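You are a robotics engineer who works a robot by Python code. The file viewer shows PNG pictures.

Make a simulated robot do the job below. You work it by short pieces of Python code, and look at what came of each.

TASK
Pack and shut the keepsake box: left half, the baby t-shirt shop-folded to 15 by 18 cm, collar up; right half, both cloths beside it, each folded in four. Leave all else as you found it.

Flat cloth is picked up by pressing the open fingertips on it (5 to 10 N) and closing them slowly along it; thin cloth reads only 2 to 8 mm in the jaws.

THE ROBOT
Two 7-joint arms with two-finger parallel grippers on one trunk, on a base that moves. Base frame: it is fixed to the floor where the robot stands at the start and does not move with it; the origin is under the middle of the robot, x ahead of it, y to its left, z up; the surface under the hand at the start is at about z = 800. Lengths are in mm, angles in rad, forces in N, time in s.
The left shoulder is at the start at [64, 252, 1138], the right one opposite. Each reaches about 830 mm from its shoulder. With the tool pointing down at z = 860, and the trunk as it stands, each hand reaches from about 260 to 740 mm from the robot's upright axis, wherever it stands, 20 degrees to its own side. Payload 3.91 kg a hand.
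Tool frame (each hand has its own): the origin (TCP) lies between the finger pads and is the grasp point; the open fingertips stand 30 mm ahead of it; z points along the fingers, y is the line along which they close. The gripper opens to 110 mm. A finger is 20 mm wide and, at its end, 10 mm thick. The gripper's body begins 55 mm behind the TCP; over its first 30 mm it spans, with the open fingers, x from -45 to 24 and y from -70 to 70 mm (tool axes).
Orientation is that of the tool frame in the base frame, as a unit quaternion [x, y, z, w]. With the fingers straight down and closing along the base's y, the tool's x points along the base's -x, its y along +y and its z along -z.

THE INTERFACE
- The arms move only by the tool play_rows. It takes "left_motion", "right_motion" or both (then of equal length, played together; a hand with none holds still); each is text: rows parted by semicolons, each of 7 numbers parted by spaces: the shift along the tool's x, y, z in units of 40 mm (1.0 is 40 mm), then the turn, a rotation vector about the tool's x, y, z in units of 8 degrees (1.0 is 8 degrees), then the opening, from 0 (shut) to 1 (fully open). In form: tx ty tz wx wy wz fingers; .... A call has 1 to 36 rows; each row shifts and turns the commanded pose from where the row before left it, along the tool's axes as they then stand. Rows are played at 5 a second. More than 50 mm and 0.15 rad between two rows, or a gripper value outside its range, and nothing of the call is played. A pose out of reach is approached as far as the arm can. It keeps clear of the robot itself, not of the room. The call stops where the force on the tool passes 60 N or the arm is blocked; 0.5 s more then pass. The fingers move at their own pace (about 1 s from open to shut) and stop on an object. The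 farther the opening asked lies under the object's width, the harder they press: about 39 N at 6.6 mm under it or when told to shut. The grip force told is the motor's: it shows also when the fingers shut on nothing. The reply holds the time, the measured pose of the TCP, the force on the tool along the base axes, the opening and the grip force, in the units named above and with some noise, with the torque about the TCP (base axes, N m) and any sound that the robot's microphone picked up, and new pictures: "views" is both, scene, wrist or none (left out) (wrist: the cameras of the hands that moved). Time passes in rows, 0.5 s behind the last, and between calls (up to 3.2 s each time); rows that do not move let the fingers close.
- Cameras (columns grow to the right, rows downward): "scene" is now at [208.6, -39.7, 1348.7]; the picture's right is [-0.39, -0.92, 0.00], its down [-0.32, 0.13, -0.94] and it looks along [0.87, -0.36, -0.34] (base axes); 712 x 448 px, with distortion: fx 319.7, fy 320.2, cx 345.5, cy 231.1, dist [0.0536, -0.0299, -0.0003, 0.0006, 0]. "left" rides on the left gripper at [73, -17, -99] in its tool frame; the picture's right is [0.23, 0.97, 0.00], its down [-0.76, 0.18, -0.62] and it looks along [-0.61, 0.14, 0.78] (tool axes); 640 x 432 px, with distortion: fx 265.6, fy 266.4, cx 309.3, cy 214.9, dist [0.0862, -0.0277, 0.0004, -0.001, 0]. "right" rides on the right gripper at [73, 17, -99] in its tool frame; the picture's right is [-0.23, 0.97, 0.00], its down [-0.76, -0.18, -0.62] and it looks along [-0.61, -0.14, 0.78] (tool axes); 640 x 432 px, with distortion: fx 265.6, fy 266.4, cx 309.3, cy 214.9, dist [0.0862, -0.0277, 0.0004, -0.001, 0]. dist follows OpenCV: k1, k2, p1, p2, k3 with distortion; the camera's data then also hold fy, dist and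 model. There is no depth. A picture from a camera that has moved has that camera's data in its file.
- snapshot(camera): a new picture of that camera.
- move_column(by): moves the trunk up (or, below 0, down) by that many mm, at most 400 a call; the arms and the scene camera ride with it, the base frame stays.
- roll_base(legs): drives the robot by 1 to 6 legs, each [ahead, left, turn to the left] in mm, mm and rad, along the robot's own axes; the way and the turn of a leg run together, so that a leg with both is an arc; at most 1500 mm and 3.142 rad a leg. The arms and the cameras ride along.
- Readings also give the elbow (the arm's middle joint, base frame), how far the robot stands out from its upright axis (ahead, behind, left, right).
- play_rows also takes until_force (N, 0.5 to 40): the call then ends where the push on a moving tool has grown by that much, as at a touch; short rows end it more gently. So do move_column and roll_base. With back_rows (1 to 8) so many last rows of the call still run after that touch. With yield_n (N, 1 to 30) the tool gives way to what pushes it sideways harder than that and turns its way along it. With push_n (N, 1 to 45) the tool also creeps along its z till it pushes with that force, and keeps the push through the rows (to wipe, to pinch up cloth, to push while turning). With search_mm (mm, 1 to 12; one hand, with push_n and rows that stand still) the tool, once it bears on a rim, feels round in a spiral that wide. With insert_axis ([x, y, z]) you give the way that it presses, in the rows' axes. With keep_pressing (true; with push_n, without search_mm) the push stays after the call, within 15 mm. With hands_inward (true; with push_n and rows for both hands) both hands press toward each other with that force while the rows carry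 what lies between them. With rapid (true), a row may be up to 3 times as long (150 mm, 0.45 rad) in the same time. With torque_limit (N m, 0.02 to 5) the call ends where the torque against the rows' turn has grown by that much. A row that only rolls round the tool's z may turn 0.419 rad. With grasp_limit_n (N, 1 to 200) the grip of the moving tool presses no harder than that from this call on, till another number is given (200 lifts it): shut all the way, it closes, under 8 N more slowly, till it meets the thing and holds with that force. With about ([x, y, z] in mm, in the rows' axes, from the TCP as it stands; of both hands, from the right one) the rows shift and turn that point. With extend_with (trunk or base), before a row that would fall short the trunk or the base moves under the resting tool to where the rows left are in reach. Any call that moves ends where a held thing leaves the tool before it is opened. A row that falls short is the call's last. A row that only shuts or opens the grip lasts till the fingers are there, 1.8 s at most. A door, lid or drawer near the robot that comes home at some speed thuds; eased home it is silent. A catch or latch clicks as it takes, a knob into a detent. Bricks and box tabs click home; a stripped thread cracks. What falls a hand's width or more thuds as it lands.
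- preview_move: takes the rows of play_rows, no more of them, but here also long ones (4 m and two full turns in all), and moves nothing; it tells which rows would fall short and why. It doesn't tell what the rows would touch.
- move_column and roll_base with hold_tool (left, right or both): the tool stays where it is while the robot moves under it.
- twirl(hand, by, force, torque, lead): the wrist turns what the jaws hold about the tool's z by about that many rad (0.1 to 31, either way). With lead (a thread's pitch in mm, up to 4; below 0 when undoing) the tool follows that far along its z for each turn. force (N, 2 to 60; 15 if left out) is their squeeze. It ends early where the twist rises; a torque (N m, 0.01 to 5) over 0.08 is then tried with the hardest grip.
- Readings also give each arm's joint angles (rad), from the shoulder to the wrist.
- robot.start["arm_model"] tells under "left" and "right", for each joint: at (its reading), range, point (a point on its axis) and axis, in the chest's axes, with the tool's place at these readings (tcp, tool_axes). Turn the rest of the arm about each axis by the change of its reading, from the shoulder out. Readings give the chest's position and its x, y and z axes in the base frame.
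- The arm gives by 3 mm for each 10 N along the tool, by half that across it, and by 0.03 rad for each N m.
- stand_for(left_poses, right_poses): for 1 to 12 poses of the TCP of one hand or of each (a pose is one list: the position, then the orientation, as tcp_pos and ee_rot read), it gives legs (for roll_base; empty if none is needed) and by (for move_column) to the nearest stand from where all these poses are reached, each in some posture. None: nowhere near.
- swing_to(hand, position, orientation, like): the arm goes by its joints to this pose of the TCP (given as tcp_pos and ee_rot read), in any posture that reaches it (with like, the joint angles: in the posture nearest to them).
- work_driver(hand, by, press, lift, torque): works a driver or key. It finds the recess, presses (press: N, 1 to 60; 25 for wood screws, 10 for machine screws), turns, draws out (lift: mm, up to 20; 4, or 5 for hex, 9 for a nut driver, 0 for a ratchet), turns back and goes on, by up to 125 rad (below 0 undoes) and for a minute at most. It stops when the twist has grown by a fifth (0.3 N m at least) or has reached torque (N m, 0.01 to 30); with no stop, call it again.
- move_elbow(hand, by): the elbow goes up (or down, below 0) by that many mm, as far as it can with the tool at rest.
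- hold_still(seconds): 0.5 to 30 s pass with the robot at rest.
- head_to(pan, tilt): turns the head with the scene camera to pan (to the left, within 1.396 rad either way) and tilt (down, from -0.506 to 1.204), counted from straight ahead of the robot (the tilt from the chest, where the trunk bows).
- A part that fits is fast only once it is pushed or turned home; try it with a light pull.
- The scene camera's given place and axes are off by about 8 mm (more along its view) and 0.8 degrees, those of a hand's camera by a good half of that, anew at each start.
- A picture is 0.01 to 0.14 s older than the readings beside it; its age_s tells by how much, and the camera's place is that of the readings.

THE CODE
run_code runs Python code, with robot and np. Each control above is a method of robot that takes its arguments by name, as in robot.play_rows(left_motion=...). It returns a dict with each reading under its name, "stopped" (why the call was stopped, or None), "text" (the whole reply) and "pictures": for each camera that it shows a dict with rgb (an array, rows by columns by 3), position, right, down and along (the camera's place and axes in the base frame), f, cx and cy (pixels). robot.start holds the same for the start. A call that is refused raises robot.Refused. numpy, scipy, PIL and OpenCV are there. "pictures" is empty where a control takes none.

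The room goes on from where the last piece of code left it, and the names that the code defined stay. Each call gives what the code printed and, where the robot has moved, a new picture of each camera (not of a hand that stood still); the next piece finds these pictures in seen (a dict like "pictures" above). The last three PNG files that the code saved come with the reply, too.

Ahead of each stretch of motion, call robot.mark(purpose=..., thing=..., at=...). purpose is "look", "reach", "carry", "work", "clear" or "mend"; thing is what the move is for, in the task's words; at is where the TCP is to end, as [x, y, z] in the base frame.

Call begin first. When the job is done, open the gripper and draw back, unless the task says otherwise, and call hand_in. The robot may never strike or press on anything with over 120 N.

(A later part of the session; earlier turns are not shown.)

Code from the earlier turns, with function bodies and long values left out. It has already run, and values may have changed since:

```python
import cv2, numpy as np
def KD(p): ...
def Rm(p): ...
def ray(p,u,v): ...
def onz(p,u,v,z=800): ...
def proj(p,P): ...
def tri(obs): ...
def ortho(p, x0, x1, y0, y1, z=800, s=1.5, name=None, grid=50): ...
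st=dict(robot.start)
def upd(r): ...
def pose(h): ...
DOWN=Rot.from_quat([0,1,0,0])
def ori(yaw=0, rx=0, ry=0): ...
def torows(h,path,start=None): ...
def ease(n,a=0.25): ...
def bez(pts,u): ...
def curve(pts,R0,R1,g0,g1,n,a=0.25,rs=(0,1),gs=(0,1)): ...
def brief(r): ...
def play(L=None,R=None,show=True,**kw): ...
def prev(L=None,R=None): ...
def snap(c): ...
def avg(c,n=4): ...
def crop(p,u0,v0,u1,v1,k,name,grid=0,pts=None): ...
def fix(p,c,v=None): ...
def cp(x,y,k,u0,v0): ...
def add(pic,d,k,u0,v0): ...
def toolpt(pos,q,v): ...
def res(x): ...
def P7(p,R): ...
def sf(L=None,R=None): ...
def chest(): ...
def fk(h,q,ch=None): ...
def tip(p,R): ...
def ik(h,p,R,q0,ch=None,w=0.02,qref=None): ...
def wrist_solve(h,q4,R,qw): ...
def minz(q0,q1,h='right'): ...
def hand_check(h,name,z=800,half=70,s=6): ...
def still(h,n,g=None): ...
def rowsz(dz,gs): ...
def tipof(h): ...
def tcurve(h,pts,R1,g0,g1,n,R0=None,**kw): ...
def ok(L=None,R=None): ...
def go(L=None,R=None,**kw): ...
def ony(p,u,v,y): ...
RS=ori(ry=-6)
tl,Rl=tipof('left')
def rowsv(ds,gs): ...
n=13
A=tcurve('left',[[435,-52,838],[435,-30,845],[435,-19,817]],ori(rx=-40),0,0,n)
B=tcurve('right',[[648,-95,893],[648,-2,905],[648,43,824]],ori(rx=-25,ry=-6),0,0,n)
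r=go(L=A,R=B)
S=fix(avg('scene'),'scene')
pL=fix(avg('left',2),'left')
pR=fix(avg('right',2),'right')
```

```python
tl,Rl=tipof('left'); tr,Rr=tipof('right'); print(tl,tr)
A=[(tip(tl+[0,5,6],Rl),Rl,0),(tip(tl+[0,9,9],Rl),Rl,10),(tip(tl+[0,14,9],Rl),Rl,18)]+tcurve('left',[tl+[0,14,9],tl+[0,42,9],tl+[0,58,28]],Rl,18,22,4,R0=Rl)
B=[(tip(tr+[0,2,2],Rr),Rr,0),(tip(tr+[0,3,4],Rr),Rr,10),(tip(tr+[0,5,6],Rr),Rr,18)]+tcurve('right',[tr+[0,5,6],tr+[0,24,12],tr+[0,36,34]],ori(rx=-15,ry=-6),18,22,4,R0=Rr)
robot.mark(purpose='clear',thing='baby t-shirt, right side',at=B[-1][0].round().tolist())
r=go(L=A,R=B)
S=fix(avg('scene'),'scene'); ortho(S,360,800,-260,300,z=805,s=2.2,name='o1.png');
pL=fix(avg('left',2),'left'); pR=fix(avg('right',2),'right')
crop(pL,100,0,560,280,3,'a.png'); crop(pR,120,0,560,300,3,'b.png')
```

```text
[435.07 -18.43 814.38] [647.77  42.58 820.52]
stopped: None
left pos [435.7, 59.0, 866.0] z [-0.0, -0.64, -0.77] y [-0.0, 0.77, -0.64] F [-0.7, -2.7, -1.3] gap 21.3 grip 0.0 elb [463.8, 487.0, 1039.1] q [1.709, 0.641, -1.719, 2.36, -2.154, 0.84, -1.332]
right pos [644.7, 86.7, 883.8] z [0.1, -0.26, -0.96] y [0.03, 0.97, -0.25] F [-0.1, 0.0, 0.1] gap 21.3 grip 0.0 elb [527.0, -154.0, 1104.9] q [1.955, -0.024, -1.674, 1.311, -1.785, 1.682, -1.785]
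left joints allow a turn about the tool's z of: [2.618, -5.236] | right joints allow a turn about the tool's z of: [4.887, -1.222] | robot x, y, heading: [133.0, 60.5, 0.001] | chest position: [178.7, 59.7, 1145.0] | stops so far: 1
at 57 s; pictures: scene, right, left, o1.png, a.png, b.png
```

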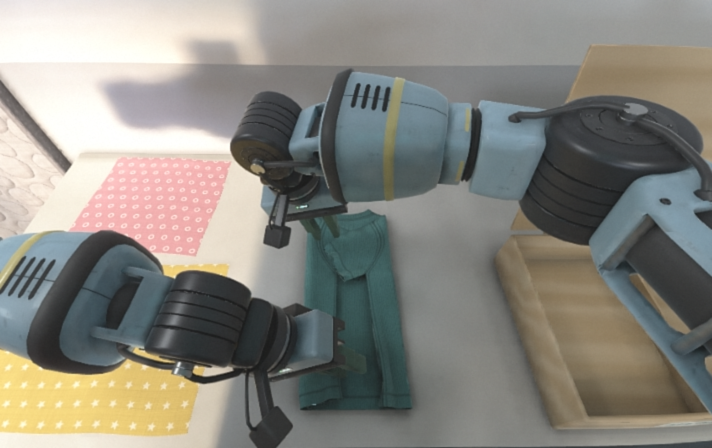

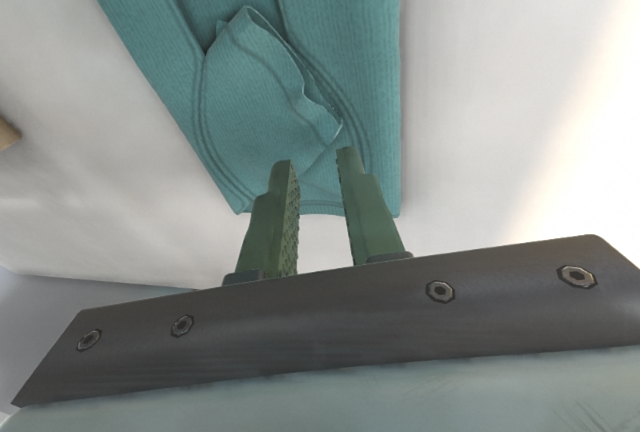

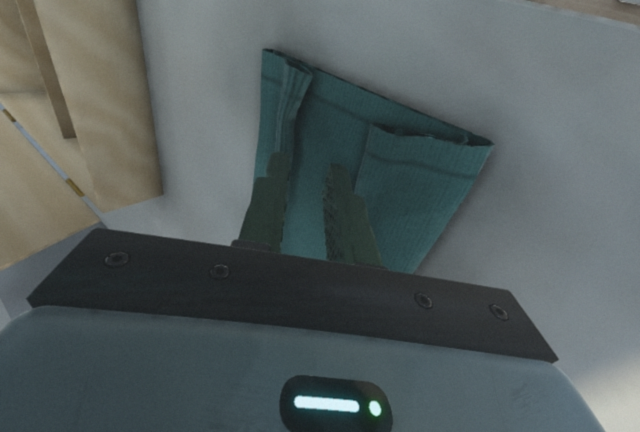

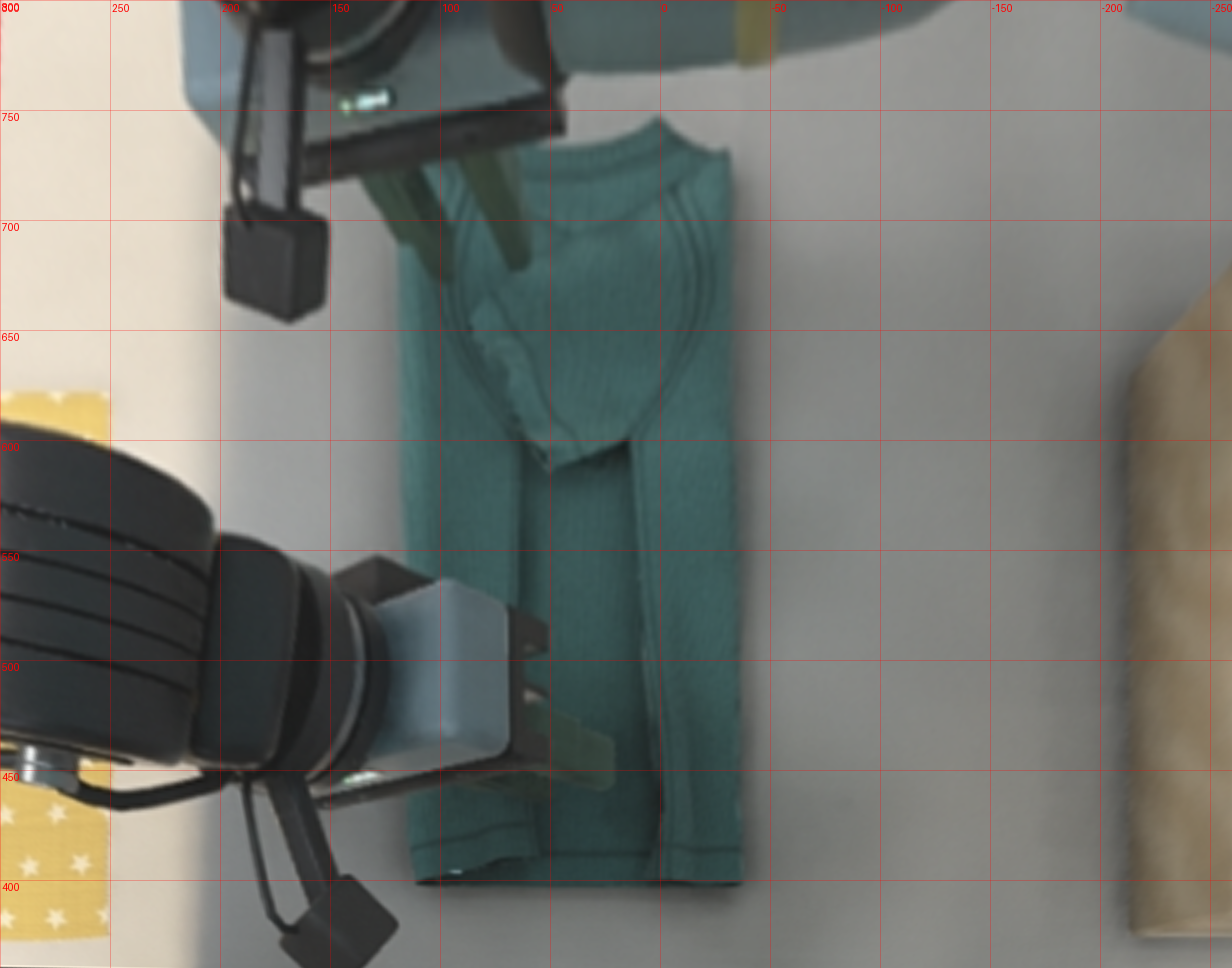

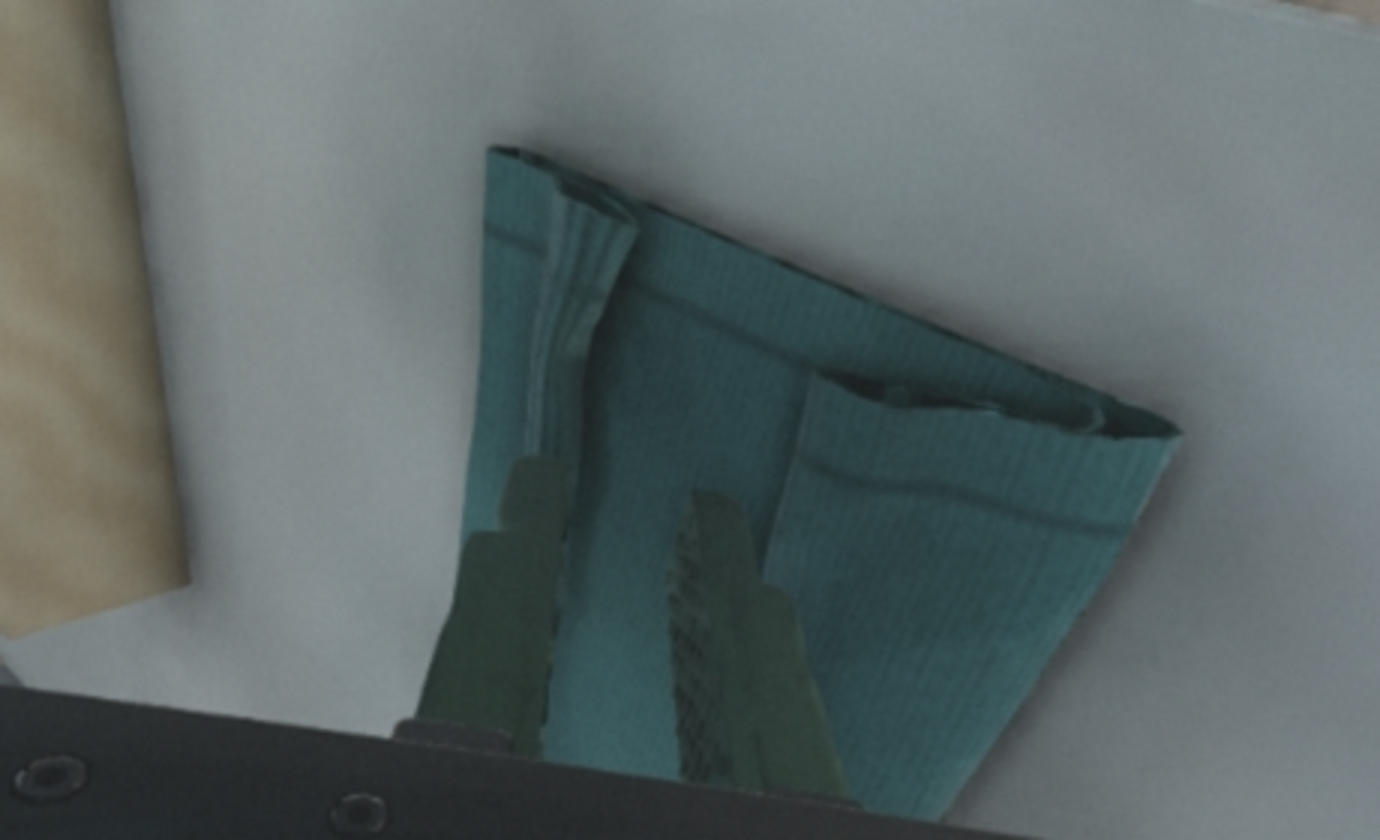

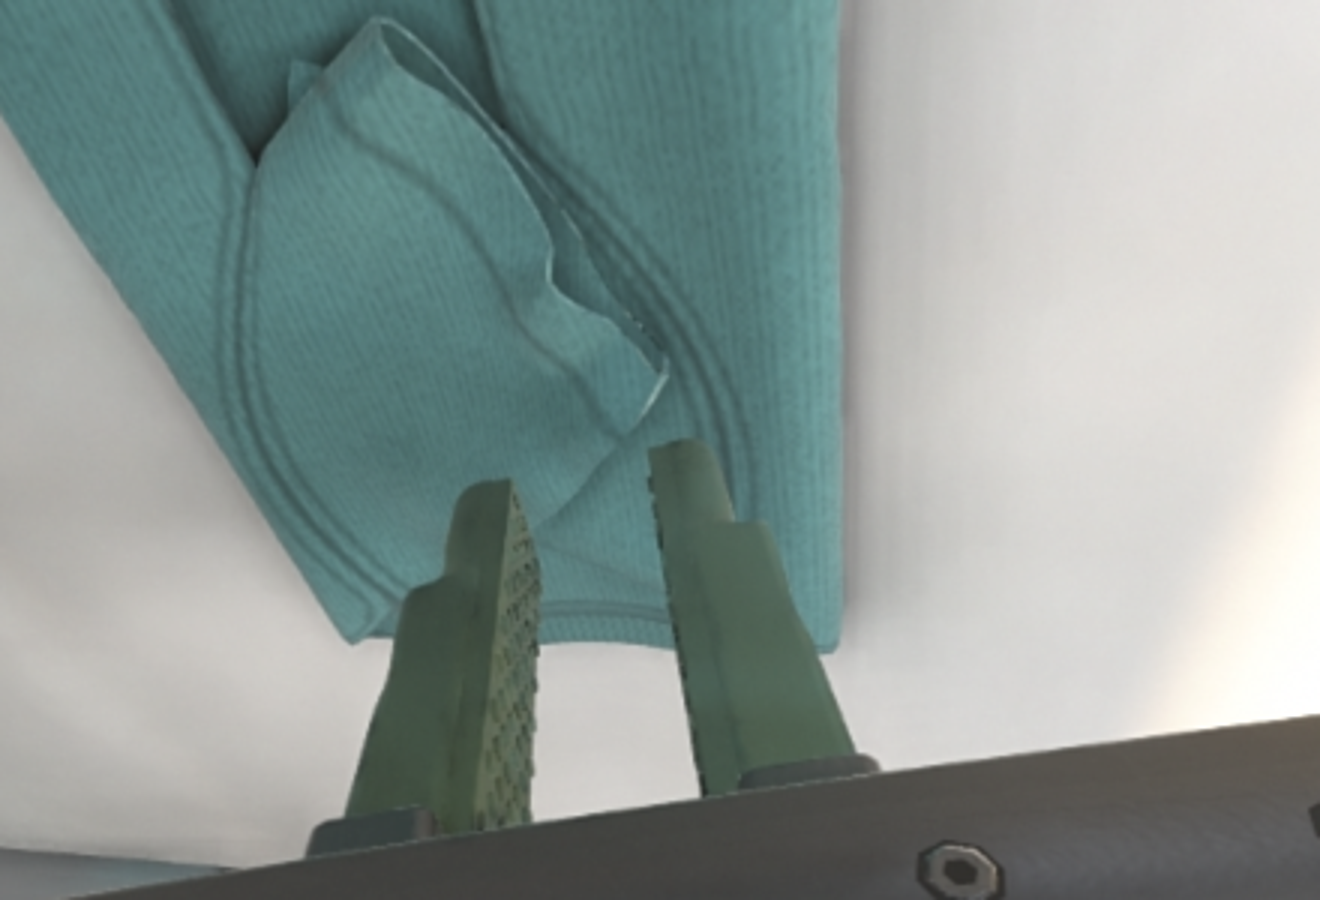

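```python
from scipy.spatial import cKDTree
def boxpts(lo,hi,d=8):
    ax=[np.linspace(a,b,max(2,int((b-a)/d)+2)) for a,b in zip(lo,hi)]
    G=np.stack(np.meshgrid(*ax,indexing='ij'),-1).reshape(-1,3)
    return G[np.any(np.isclose(G,lo)|np.isclose(G,hi),axis=1)]
def cyl(r,z0,z1,d=8):
    return np.array([[r*np.cos(a),r*np.sin(a),z] for z in np.arange(z0,z1+1,d) for a in np.linspace(0,2*np.pi,32,endpoint=False)])
def handpts(h,g):
    s=-1 if h=='left' else 1
    rt=np.array([-0.23*s,0.97,0]);dn=np.array([-0.76,-0.18*s,-0.62]);al=np.array([-0.61,-0.14*s,0.78])
    cam=np.array([73,17*s,-99])+boxpts(np.array([-20,-19,-30.]),np.array([20,19,0.]))@np.array([rt,dn,al])
    br=np.array([np.array([88,20*s,-122])*(1-t)+np.array([40,8*s,-130])*t for t in np.linspace(0,1,8)])
    f=[boxpts(np.array([-10,g/2,10.]),np.array([10,g/2+10,30.])),boxpts(np.array([-10,g/2,-55.]),np.array([10,g/2+18,10.]))]
    f+= [x*[1,-1,1] for x in f]
    return np.vstack([boxpts(np.array([-45,-70,-110.]),np.array([26,70,-55.])),cyl(42,-150,-110),cyl(52,-230,-150),cam,br]+f)
def world(h,w): return w[0]+w[1].apply(handpts(h,w[2]))
def handgap(A,B): return np.array([cKDTree(world('left',a)).query(world('right',b))[0].min() for a,b in zip(A,B)]).round()
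LID=np.array([[638+63*t+dx,y,878+251*t] for t in np.linspace(0,1,40) for y in np.linspace(-611,-218,60) for dx in (0,5)])
BOXP=np.vstack([[[x,y,z] for x in np.arange(375,636,6) for y in (-218,-222,-607,-611) for z in (810,830,850,872)],[[x,y,z] for x in (375,380,630,635) for y in np.arange(-611,-217,6) for z in (810,830,850,872)],[[x,-414,z] for x in np.arange(375,636,6) for z in (820,840)]])
LT=cKDTree(LID); BT=cKDTree(BOXP)
def armsim(h,path,q0=None,ch=None):
    q=np.array(st[h+'_joint angles'] if q0 is None else q0); out=[]
    for p,R,g in path:
        q,e=ik(h,p,R,q,ch,w=0.05); out.append((q,e,fk(h,q,ch)[0]))
    return out
def roomgap(h,path,q0=None,ch=None,verbose=True):
    o=[]; sim=armsim(h,path,q0,ch)
    for w,(q,e,P) in zip(path,sim):
        W=world(h,w); ts=np.linspace(0,1,12); F=np.array([P[5]+(P[3]-P[5])*t for t in ts]); rad=np.interp(ts,[0,.15,.25,.5,.65,1],[50,50,64,62,45,62])
        o.append([LT.query(W)[0].min(),BT.query(W)[0].min(),(LT.query(F)[0]-rad).min(),(BT.query(F)[0]-rad).min(),W[:,2].min(),e*10])
    o=np.array(o)
    if verbose: print(h,'hand-lid %.0f hand-box %.0f arm-lid %.0f arm-box %.0f lowest %.0f'%tuple(o[:,:5].min(0)),'ikerr %.1f'%o[:,5].max(),'q end',sim[-1][0].round(2),'elbow',sim[-1][2][3].round())
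    return o
HL=ori(yaw=90,rx=-32); HR=ori(yaw=-90,rx=9)
n=16
A=tcurve('left',[[430,90,880],[420,110,880],[420,98,826]],HL,21,28,n,rs=(0,.8))
B=tcurve('right',[[620,-20,920],[430,-90,920],[420,-23,860],[420,-23,823]],HR,21,28,n,rs=(0,.85))
print(handgap(A,B)); roomgap('left',A); roomgap('right',B); print(ok(A,B))
EL=ori(yaw=90,rx=-32,ry=18); ER=ori(yaw=-90,rx=9,ry=18); print(EL.apply([0,0,1]))
FA=tcurve('left',[[420,98,808],[470,98,920],[620,98,920],[684,98,828]],EL,0,0,14,R0=HL)
FB=tcurve('right',[[420,-23,805],[470,-23,917],[620,-23,917],[684,-23,825]],ER,0,0,14,R0=HR)
print(handgap(FA,FB)); roomgap('left',A+FA); roomgap('right',B+FB); print(ok(A+FA,B+FB))
```

```text
[44. 40. 30. 23. 32. 44. 46. 52. 56. 40. 37. 36. 31. 23. 19. 18.]
left hand-lid 311 hand-box 244 arm-lid 412 arm-box 375 lowest 821 ikerr 1.6 q end [ 1.44  0.77 -1.47  2.45 -2.13  1.13  0.07] elbow [412. 522. 992.]
right hand-lid 168 hand-box 140 arm-lid 99 arm-box 100 lowest 821 ikerr 0.0 q end [ 1.64  0.63 -1.58  2.44 -2.    1.51  0.22] elbow [ 461. -363. 1024.]
True
[-0.26 -0.53 -0.81]
[18. 18. 18. 18. 18. 18. 18. 18. 18. 18. 18. 18. 18. 18.]
left hand-lid 297 hand-box 244 arm-lid 383 arm-box 375 lowest 812 ikerr 1.6 q end [ 1.65  0.36 -1.28  1.16 -1.35  1.39 -0.8 ] elbow [ 497.  402. 1022.]
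right hand-lid 104 hand-box 138 arm-lid 16 arm-box 94 lowest 812 ikerr 0.0 q end [ 1.77  0.28 -1.41  1.08 -1.5   1.63 -0.76] elbow [ 515. -254. 1054.]
True
at 57 s; pictures: scene
```

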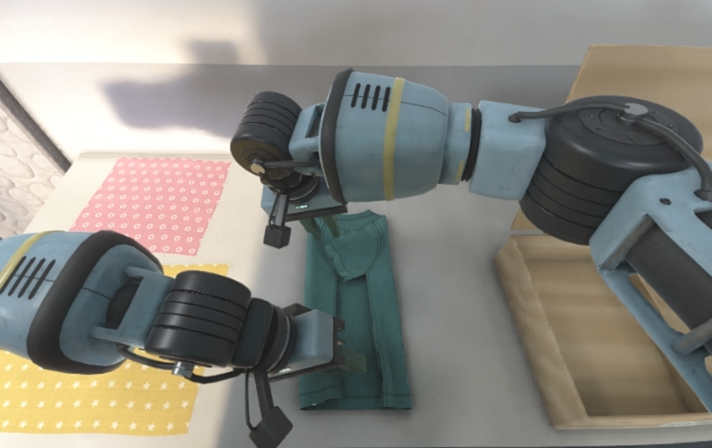

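```python
robot.mark(purpose='reach',thing='baby t-shirt, both hem corners',at=B[-1][0].round().tolist())
r=go(L=A,R=B)
pL=hand_check('left','a.png',z=805); pR=hand_check('right','b.png',z=805)
```

```text
Traceback (most recent call last):
  File "code40", line 3, in <module>
    r=go(L=A,R=B)
  File "code29", line 11, in go
    return play(L,R,**kw)
  File "code3", line 46, in play
    r=upd(robot.play_rows(**a,**kw))
          ~~~~~~~~~~~~~~~^^^^^^^^^^
Refused: row 5 steps farther than a row can; nothing moved
at 57 s; pictures: scene
```

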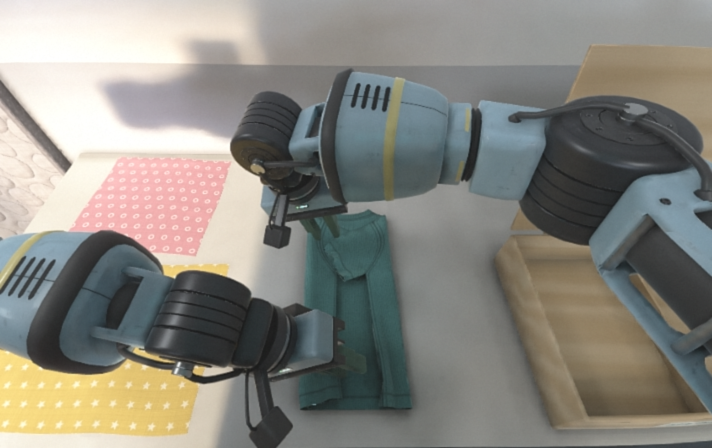

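```python
def steps(h,path):
    p,R=pose(h); a=[];b=[]
    for q,Q,g in path:
        a.append(np.linalg.norm(q-p)); b.append((R.inv()*Q).magnitude()); p,R=q,Q
    return round(max(a),1),round(max(b),3)
n=18
A=tcurve('left',[[430,90,880],[420,110,880],[420,98,826]],HL,21,28,n,rs=(0,.88))
B=tcurve('right',[[620,-20,920],[430,-90,920],[420,-23,860],[420,-23,823]],HR,21,28,n,rs=(0,.9))
print(steps('left',A),steps('right',B),handgap(A,B))
r=go(L=A,R=B)
pL=hand_check('left','a.png',z=805); pR=hand_check('right','b.png',z=805)
```

```text
(np.float64(7.3), 0.122) (np.float64(22.7), 0.122) [44. 41. 34. 24. 25. 34. 44. 46. 50. 61. 49. 37. 35. 32. 27. 22. 19. 18.]
stopped: None
left pos [420.4, 113.6, 851.4] z [-0.0, -0.53, -0.85] y [-1.0, 0.0, 0.0] F [-0.6, -2.4, -1.0] gap 27.3 grip 0.0 elb [415.0, 523.0, 996.0] q [1.459, 0.773, -1.494, 2.45, -2.124, 1.112, 0.066]
right pos [419.9, -29.0, 852.2] z [0.0, 0.15, -0.99] y [1.0, 0.01, 0.0] F [0.0, 0.0, -0.2] gap 27.3 grip 0.0 elb [459.0, -362.9, 1020.1] q [1.621, 0.627, -1.562, 2.438, -2.005, 1.525, 0.213]
left joints allow a turn about the tool's z of: [4.189, -3.665] | right joints allow a turn about the tool's z of: [2.967, -3.84] | robot x, y, heading: [133.0, 60.4, 0.001] | chest position: [178.6, 59.7, 1145.4] | stops so far: 1
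at 61 s; pictures: scene, right, left, a.png, b.png
```

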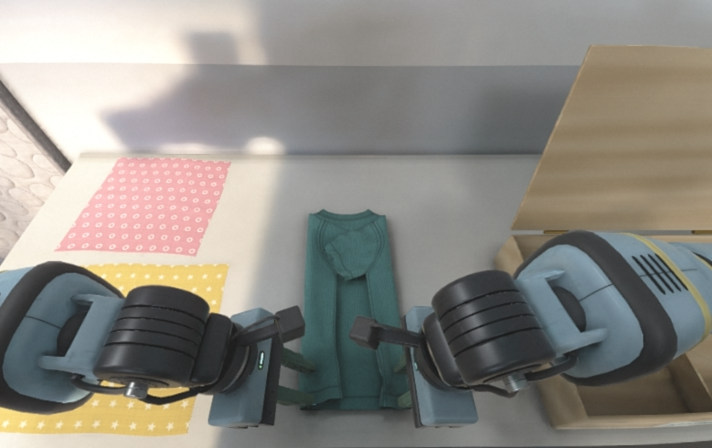

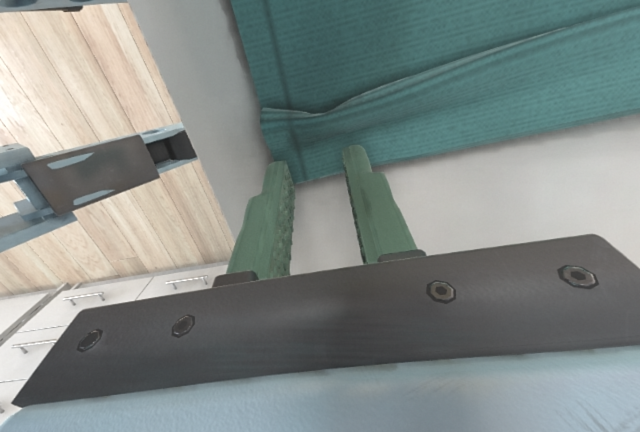

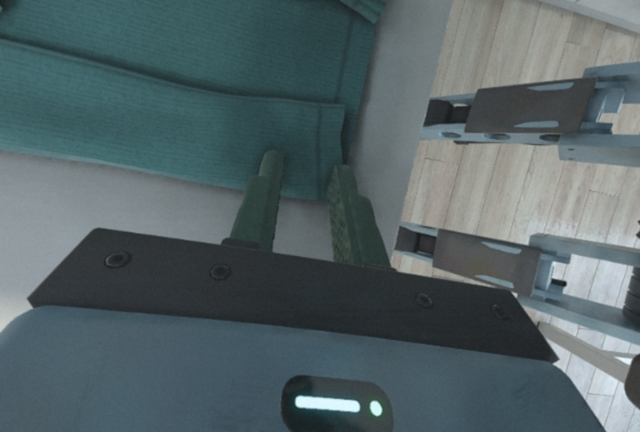

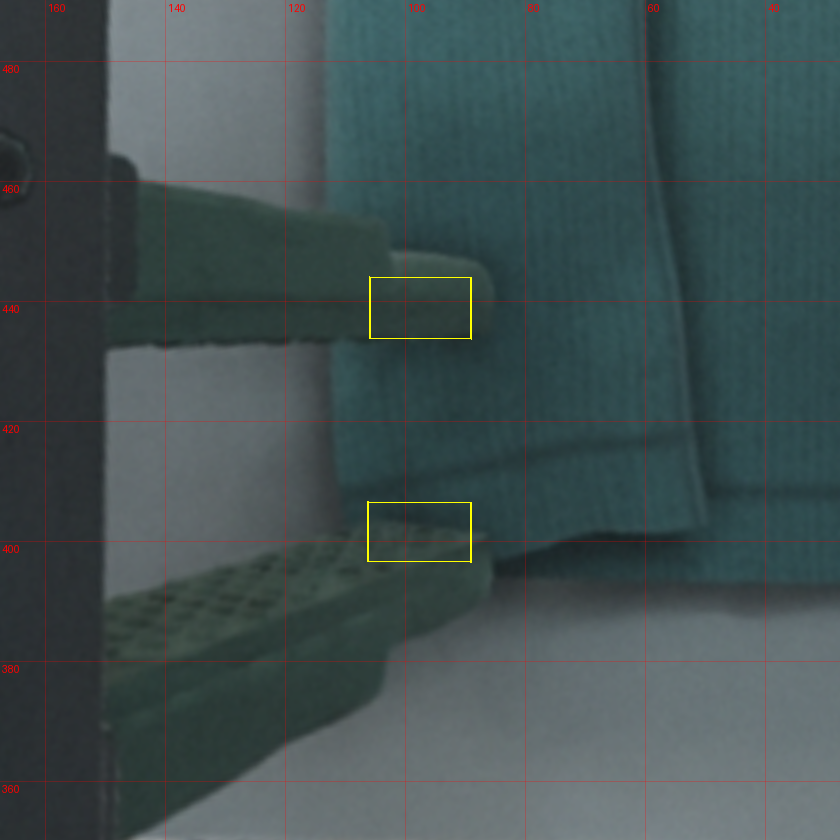

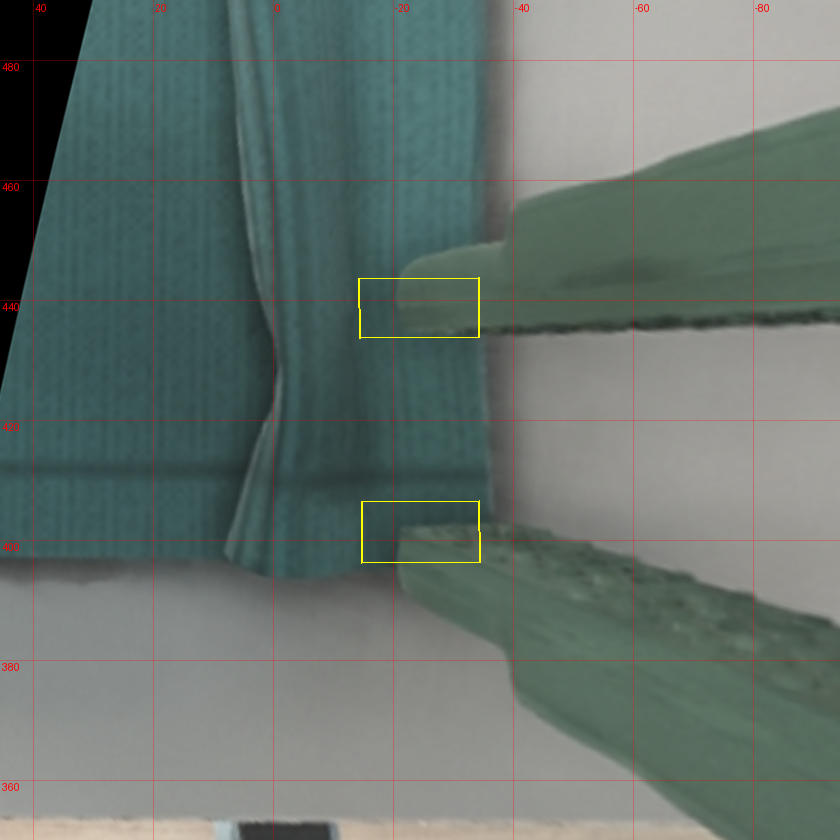

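```python
HL=ori(yaw=90,rx=-26); HR=ori(yaw=-90,rx=9)
A=tcurve('left',[[419,95,813]],HL,28,28,3); B=tcurve('right',[[420,-22,810]],HR,28,28,3)
A+= [A[-1]]*3; B+=[B[-1]]*3
robot.mark(purpose='work',thing='baby t-shirt, pinch the hem',at=[420,-26,835])
r=go(L=A,R=B,push_n=7)
print(tipof('left')[0],tipof('right')[0])
```

```text
stopped: None
left pos [418.8, 104.2, 834.5] z [0.0, -0.44, -0.9] y [-1.0, -0.0, -0.0] F [-0.2, -0.6, 9.9] gap 27.0 grip 0.0 elb [431.9, 495.1, 985.9] q [1.464, 0.67, -1.531, 2.409, -2.173, 1.234, 0.134]
right pos [420.0, -25.0, 833.4] z [-0.0, 0.16, -0.99] y [1.0, -0.0, -0.0] F [0.4, -1.1, 7.2] gap 27.3 grip 0.0 elb [454.1, -362.1, 1009.0] q [1.581, 0.621, -1.588, 2.405, -2.059, 1.496, 0.199]
left joints allow a turn about the tool's z of: [4.363, -3.491] | right joints allow a turn about the tool's z of: [3.142, -3.84] | robot x, y, heading: [133.0, 60.4, 0.001] | chest position: [178.0, 59.8, 1145.6] | stops so far: 1
[418.93  91.01 807.56] [419.92 -20.18 803.79]
at 62 s; pictures: scene, right, left
```

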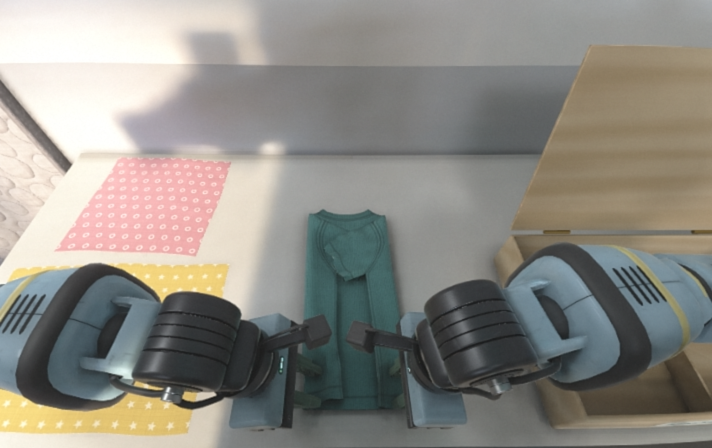

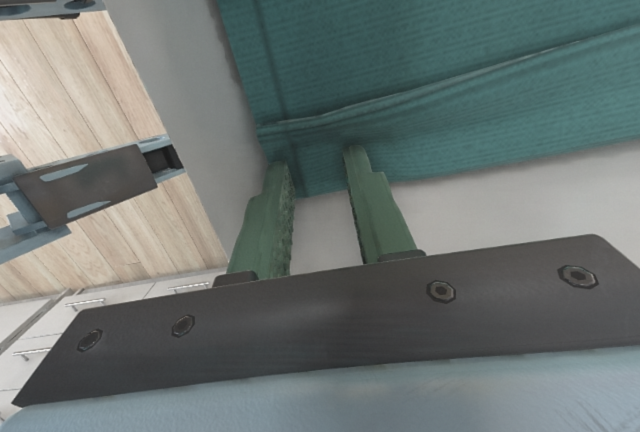

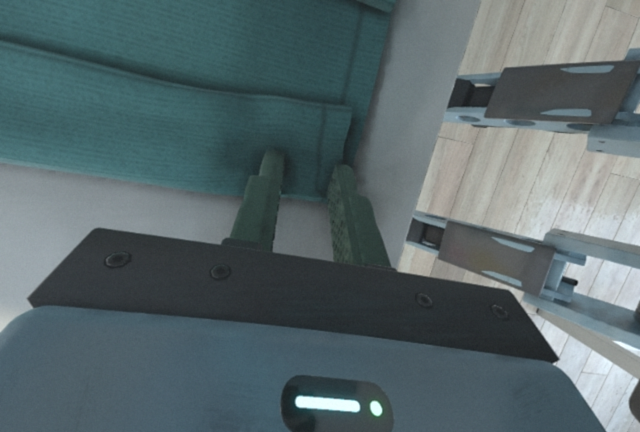

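```python
r=upd(robot.play_rows(left_motion=rowsz([],[23,18,13,7,0,0]),right_motion=rowsz([],[23,18,13,7,0,0]),push_n=7)); brief(r)
S=fix(avg('scene'),'scene'); ortho(S,360,800,-160,240,z=802,s=2.4,name='o1.png');
pL=fix(avg('left',2),'left'); pR=fix(avg('right',2),'right')
crop(pL,160,20,460,260,4,'a.png'); crop(pR,160,20,460,260,4,'b.png')
```

```text
stopped: None
left pos [418.1, 103.7, 834.5] z [0.01, -0.44, -0.9] y [-1.0, -0.01, -0.0] F [-0.6, -1.6, 8.4] gap 3.0 grip 39.3 elb [431.0, 495.2, 984.8] q [1.459, 0.672, -1.529, 2.41, -2.18, 1.232, 0.141]
right pos [419.3, -24.7, 832.7] z [-0.0, 0.16, -0.99] y [1.0, -0.0, -0.0] F [-1.4, -1.2, 7.9] gap 1.9 grip 39.1 elb [455.0, -361.0, 1008.0] q [1.58, 0.62, -1.588, 2.403, -2.061, 1.497, 0.199]
left joints allow a turn about the tool's z of: [4.363, -3.491] | right joints allow a turn about the tool's z of: [3.142, -3.84] | robot x, y, heading: [133.0, 60.4, 0.001] | chest position: [177.8, 59.7, 1145.5] | stops so far: 1
at 65 s; pictures: scene, right, left, o1.png, a.png, b.png
```

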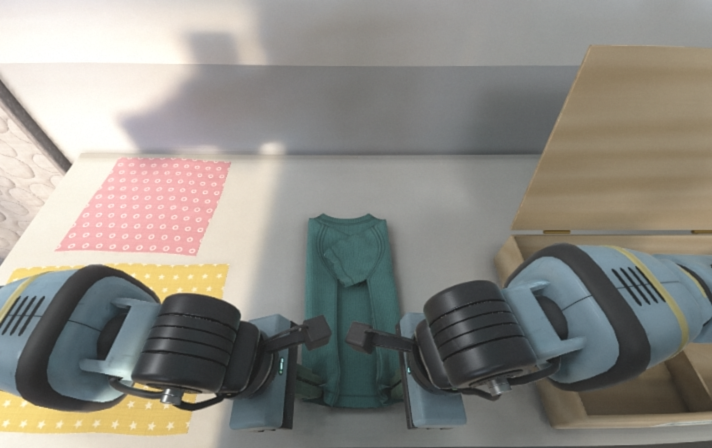

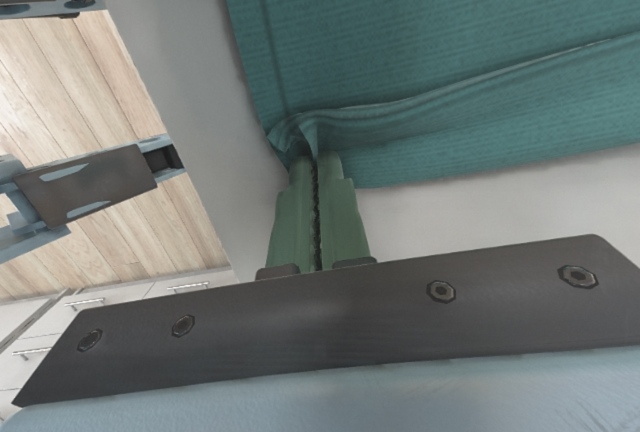

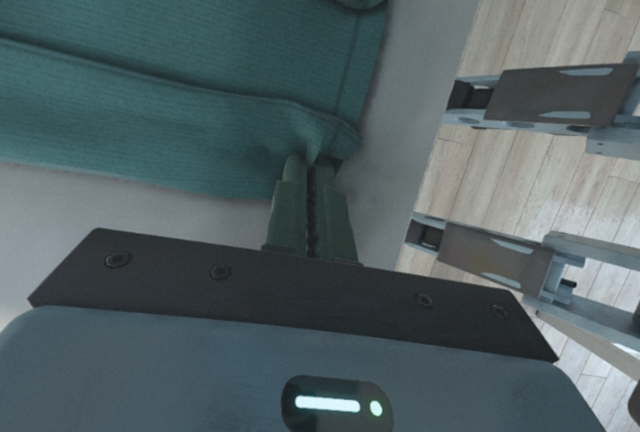

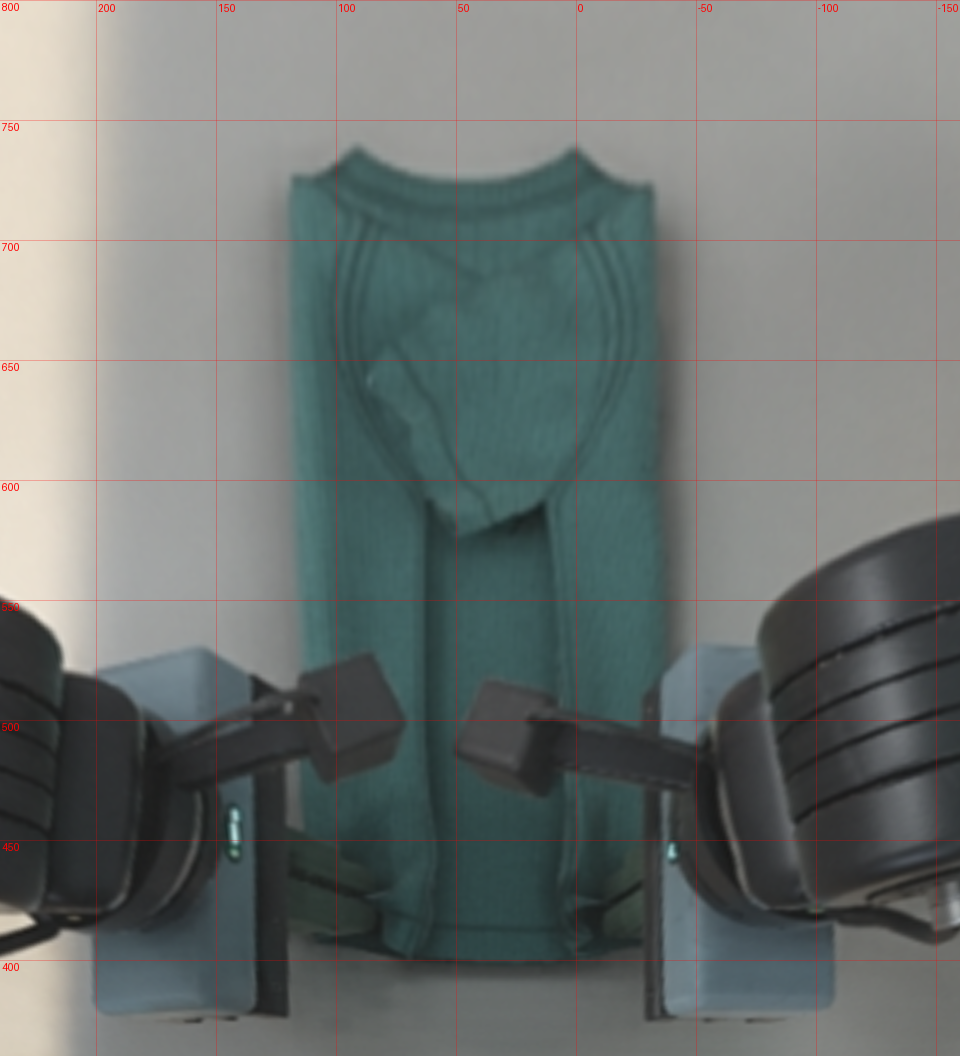

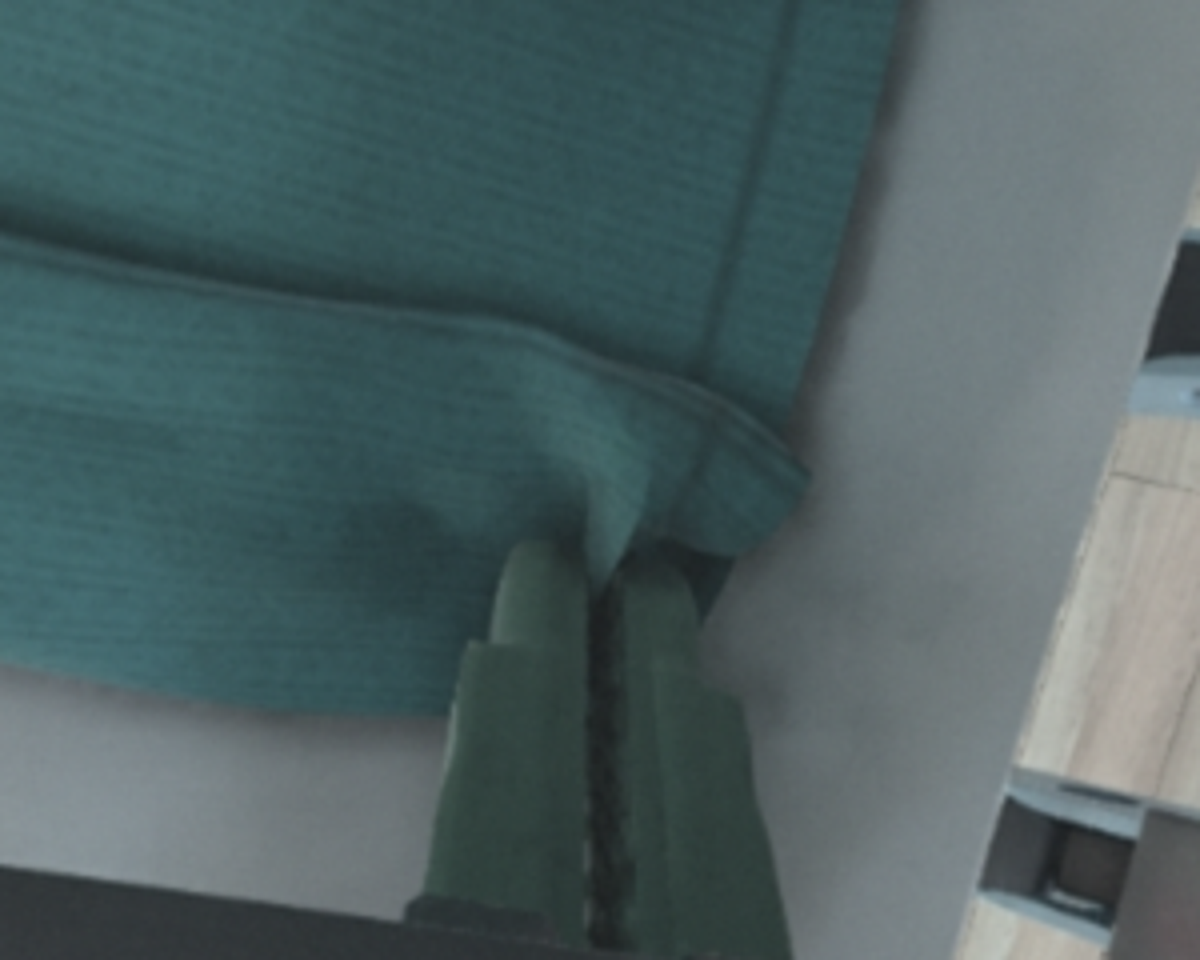

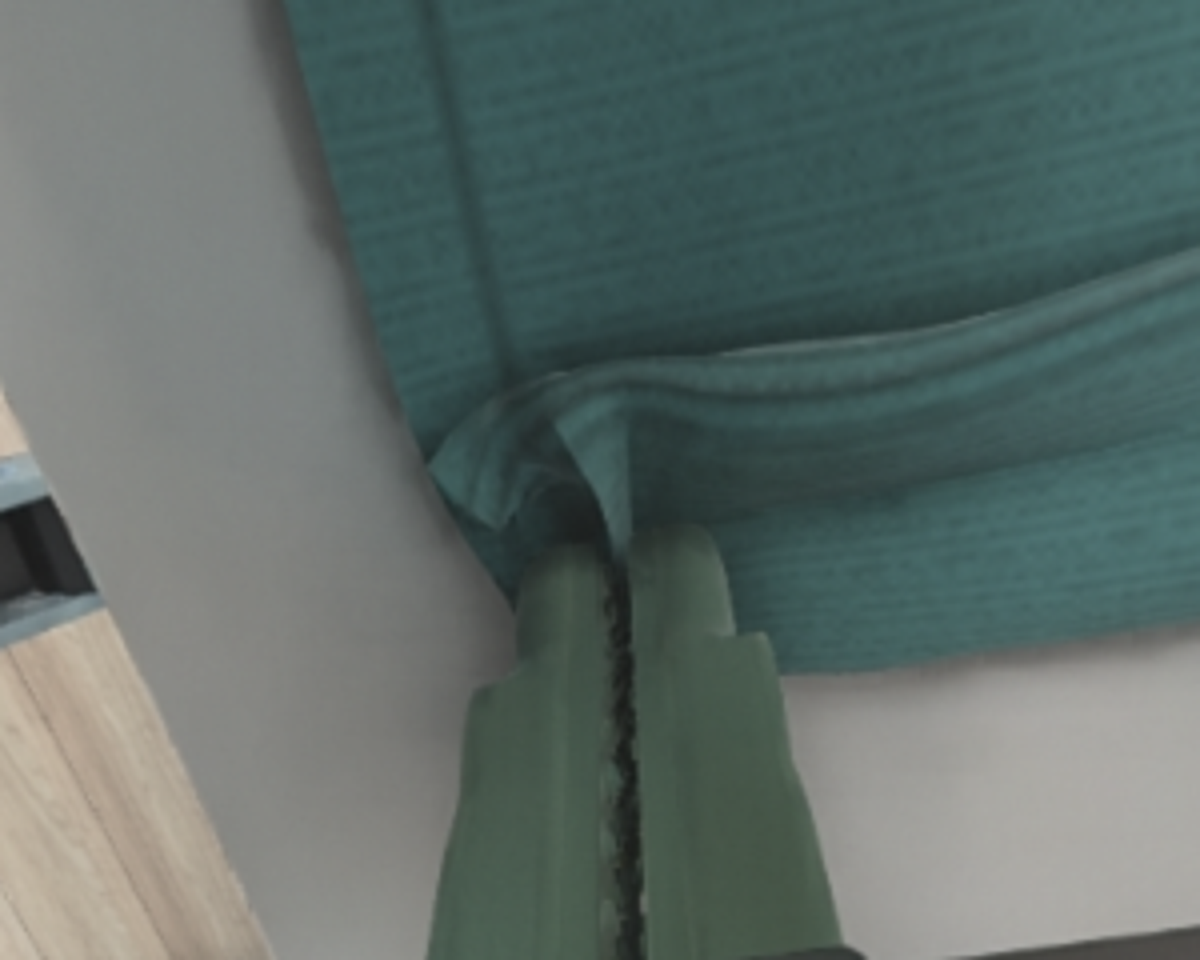

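```python
tl,Rl=tipof('left'); tr,Rr=tipof('right')
EL=ori(yaw=90,rx=-26,ry=14); ER=ori(yaw=-90,rx=9,ry=14)
n=18
yl,yr=tl[1]+2,tr[1]-1
FA=tcurve('left',[[445,yl,925],[610,yl,950],[680,yl,833]],EL,0,0,n)
FB=tcurve('right',[[445,yr,922],[610,yr,947],[680,yr,830]],ER,0,0,n)
print(handgap(FA,FB),steps('left',FA)); roomgap('right',FB); print(ok(FA,FB))
robot.mark(purpose='work',thing='baby t-shirt, fold the hem up to the shoulders',at=FB[-1][0].round().tolist())
r=go(L=FA[:9],R=FB[:9])
```

```text
[2. 2. 2. 2. 2. 3. 3. 3. 3. 3. 3. 3. 3. 3. 3. 3. 3. 3.] (np.float64(23.5), 0.017)
right hand-lid 105 hand-box 141 arm-lid 19 arm-box 88 lowest 809 ikerr 0.0 q end [ 1.76  0.32 -1.39  1.2  -1.56  1.6  -0.69] elbow [ 510. -269. 1053.]
True
stopped: None
left pos [543.3, 104.2, 932.3] z [-0.11, -0.44, -0.89] y [-0.99, 0.0, 0.12] F [-0.5, -1.8, -0.7] gap 3.0 grip 39.2 elb [474.0, 477.8, 1049.9] q [1.716, 0.607, -1.299, 2.03, -1.574, 1.337, -0.182]
right pos [543.2, -25.9, 933.3] z [-0.12, 0.15, -0.98] y [0.99, 0.0, -0.12] F [-0.4, 0.2, -0.5] gap 1.9 grip 39.0 elb [485.0, -349.1, 1074.9] q [1.812, 0.578, -1.354, 2.009, -1.562, 1.599, -0.148]
left joints allow a turn about the tool's z of: [2.793, -3.142] | right joints allow a turn about the tool's z of: [3.142, -2.793] | robot x, y, heading: [133.1, 60.5, 0.001] | chest position: [178.8, 59.7, 1144.4] | stops so far: 1
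at 67 s; pictures: scene, right, left
```

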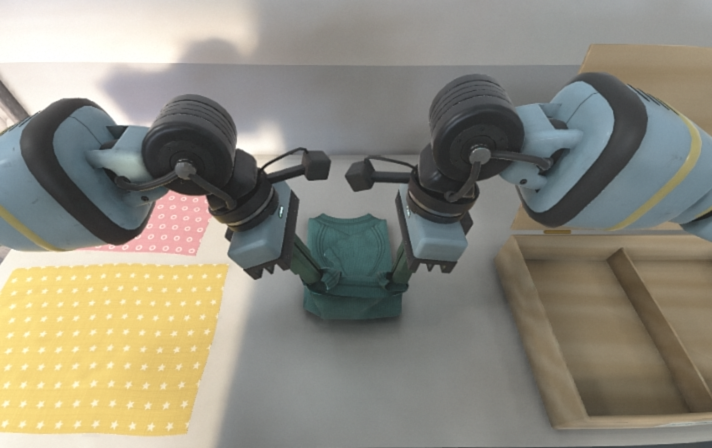

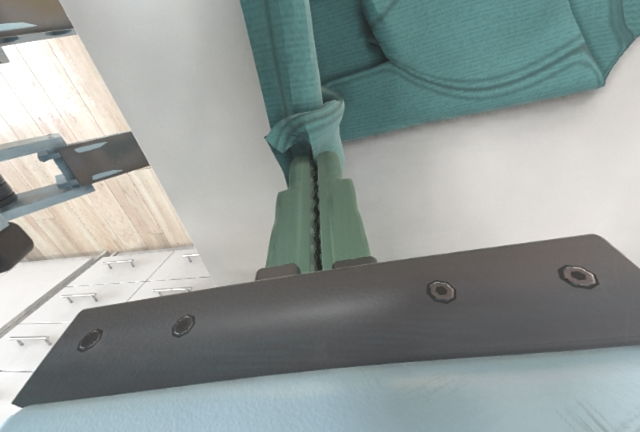

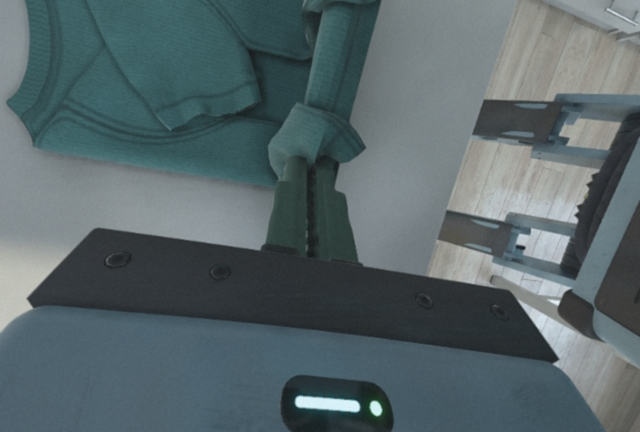

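```python
r=go(L=FA[9:],R=FB[9:])
S=fix(avg('scene'),'scene'); ortho(S,480,800,-120,200,z=808,s=3.2,name='o1.png',grid=20);
pL=fix(avg('left',2),'left'); pR=fix(avg('right',2),'right')
crop(pL,60,0,640,280,2,'a.png'); crop(pR,0,0,580,280,2,'b.png')
```

```text
stopped: None
left pos [685.3, 106.0, 858.5] z [-0.21, -0.44, -0.87] y [-0.97, -0.01, 0.24] F [-0.5, -1.7, -0.1] gap 3.0 grip 38.9 elb [500.9, 401.0, 1029.0] q [1.679, 0.356, -1.3, 1.251, -1.463, 1.401, -0.698]
right pos [687.0, -26.4, 858.1] z [-0.23, 0.16, -0.96] y [0.97, -0.0, -0.24] F [-0.2, 0.3, 0.1] gap 1.9 grip 38.9 elb [509.9, -271.0, 1052.1] q [1.763, 0.328, -1.389, 1.215, -1.562, 1.593, -0.682]
left joints allow a turn about the tool's z of: [2.269, -3.665] | right joints allow a turn about the tool's z of: [3.665, -2.269] | robot x, y, heading: [133.0, 60.4, 0.001] | chest position: [178.6, 59.7, 1144.5] | stops so far: 1
at 69 s; pictures: scene, right, left, o1.png, a.png, b.png
```

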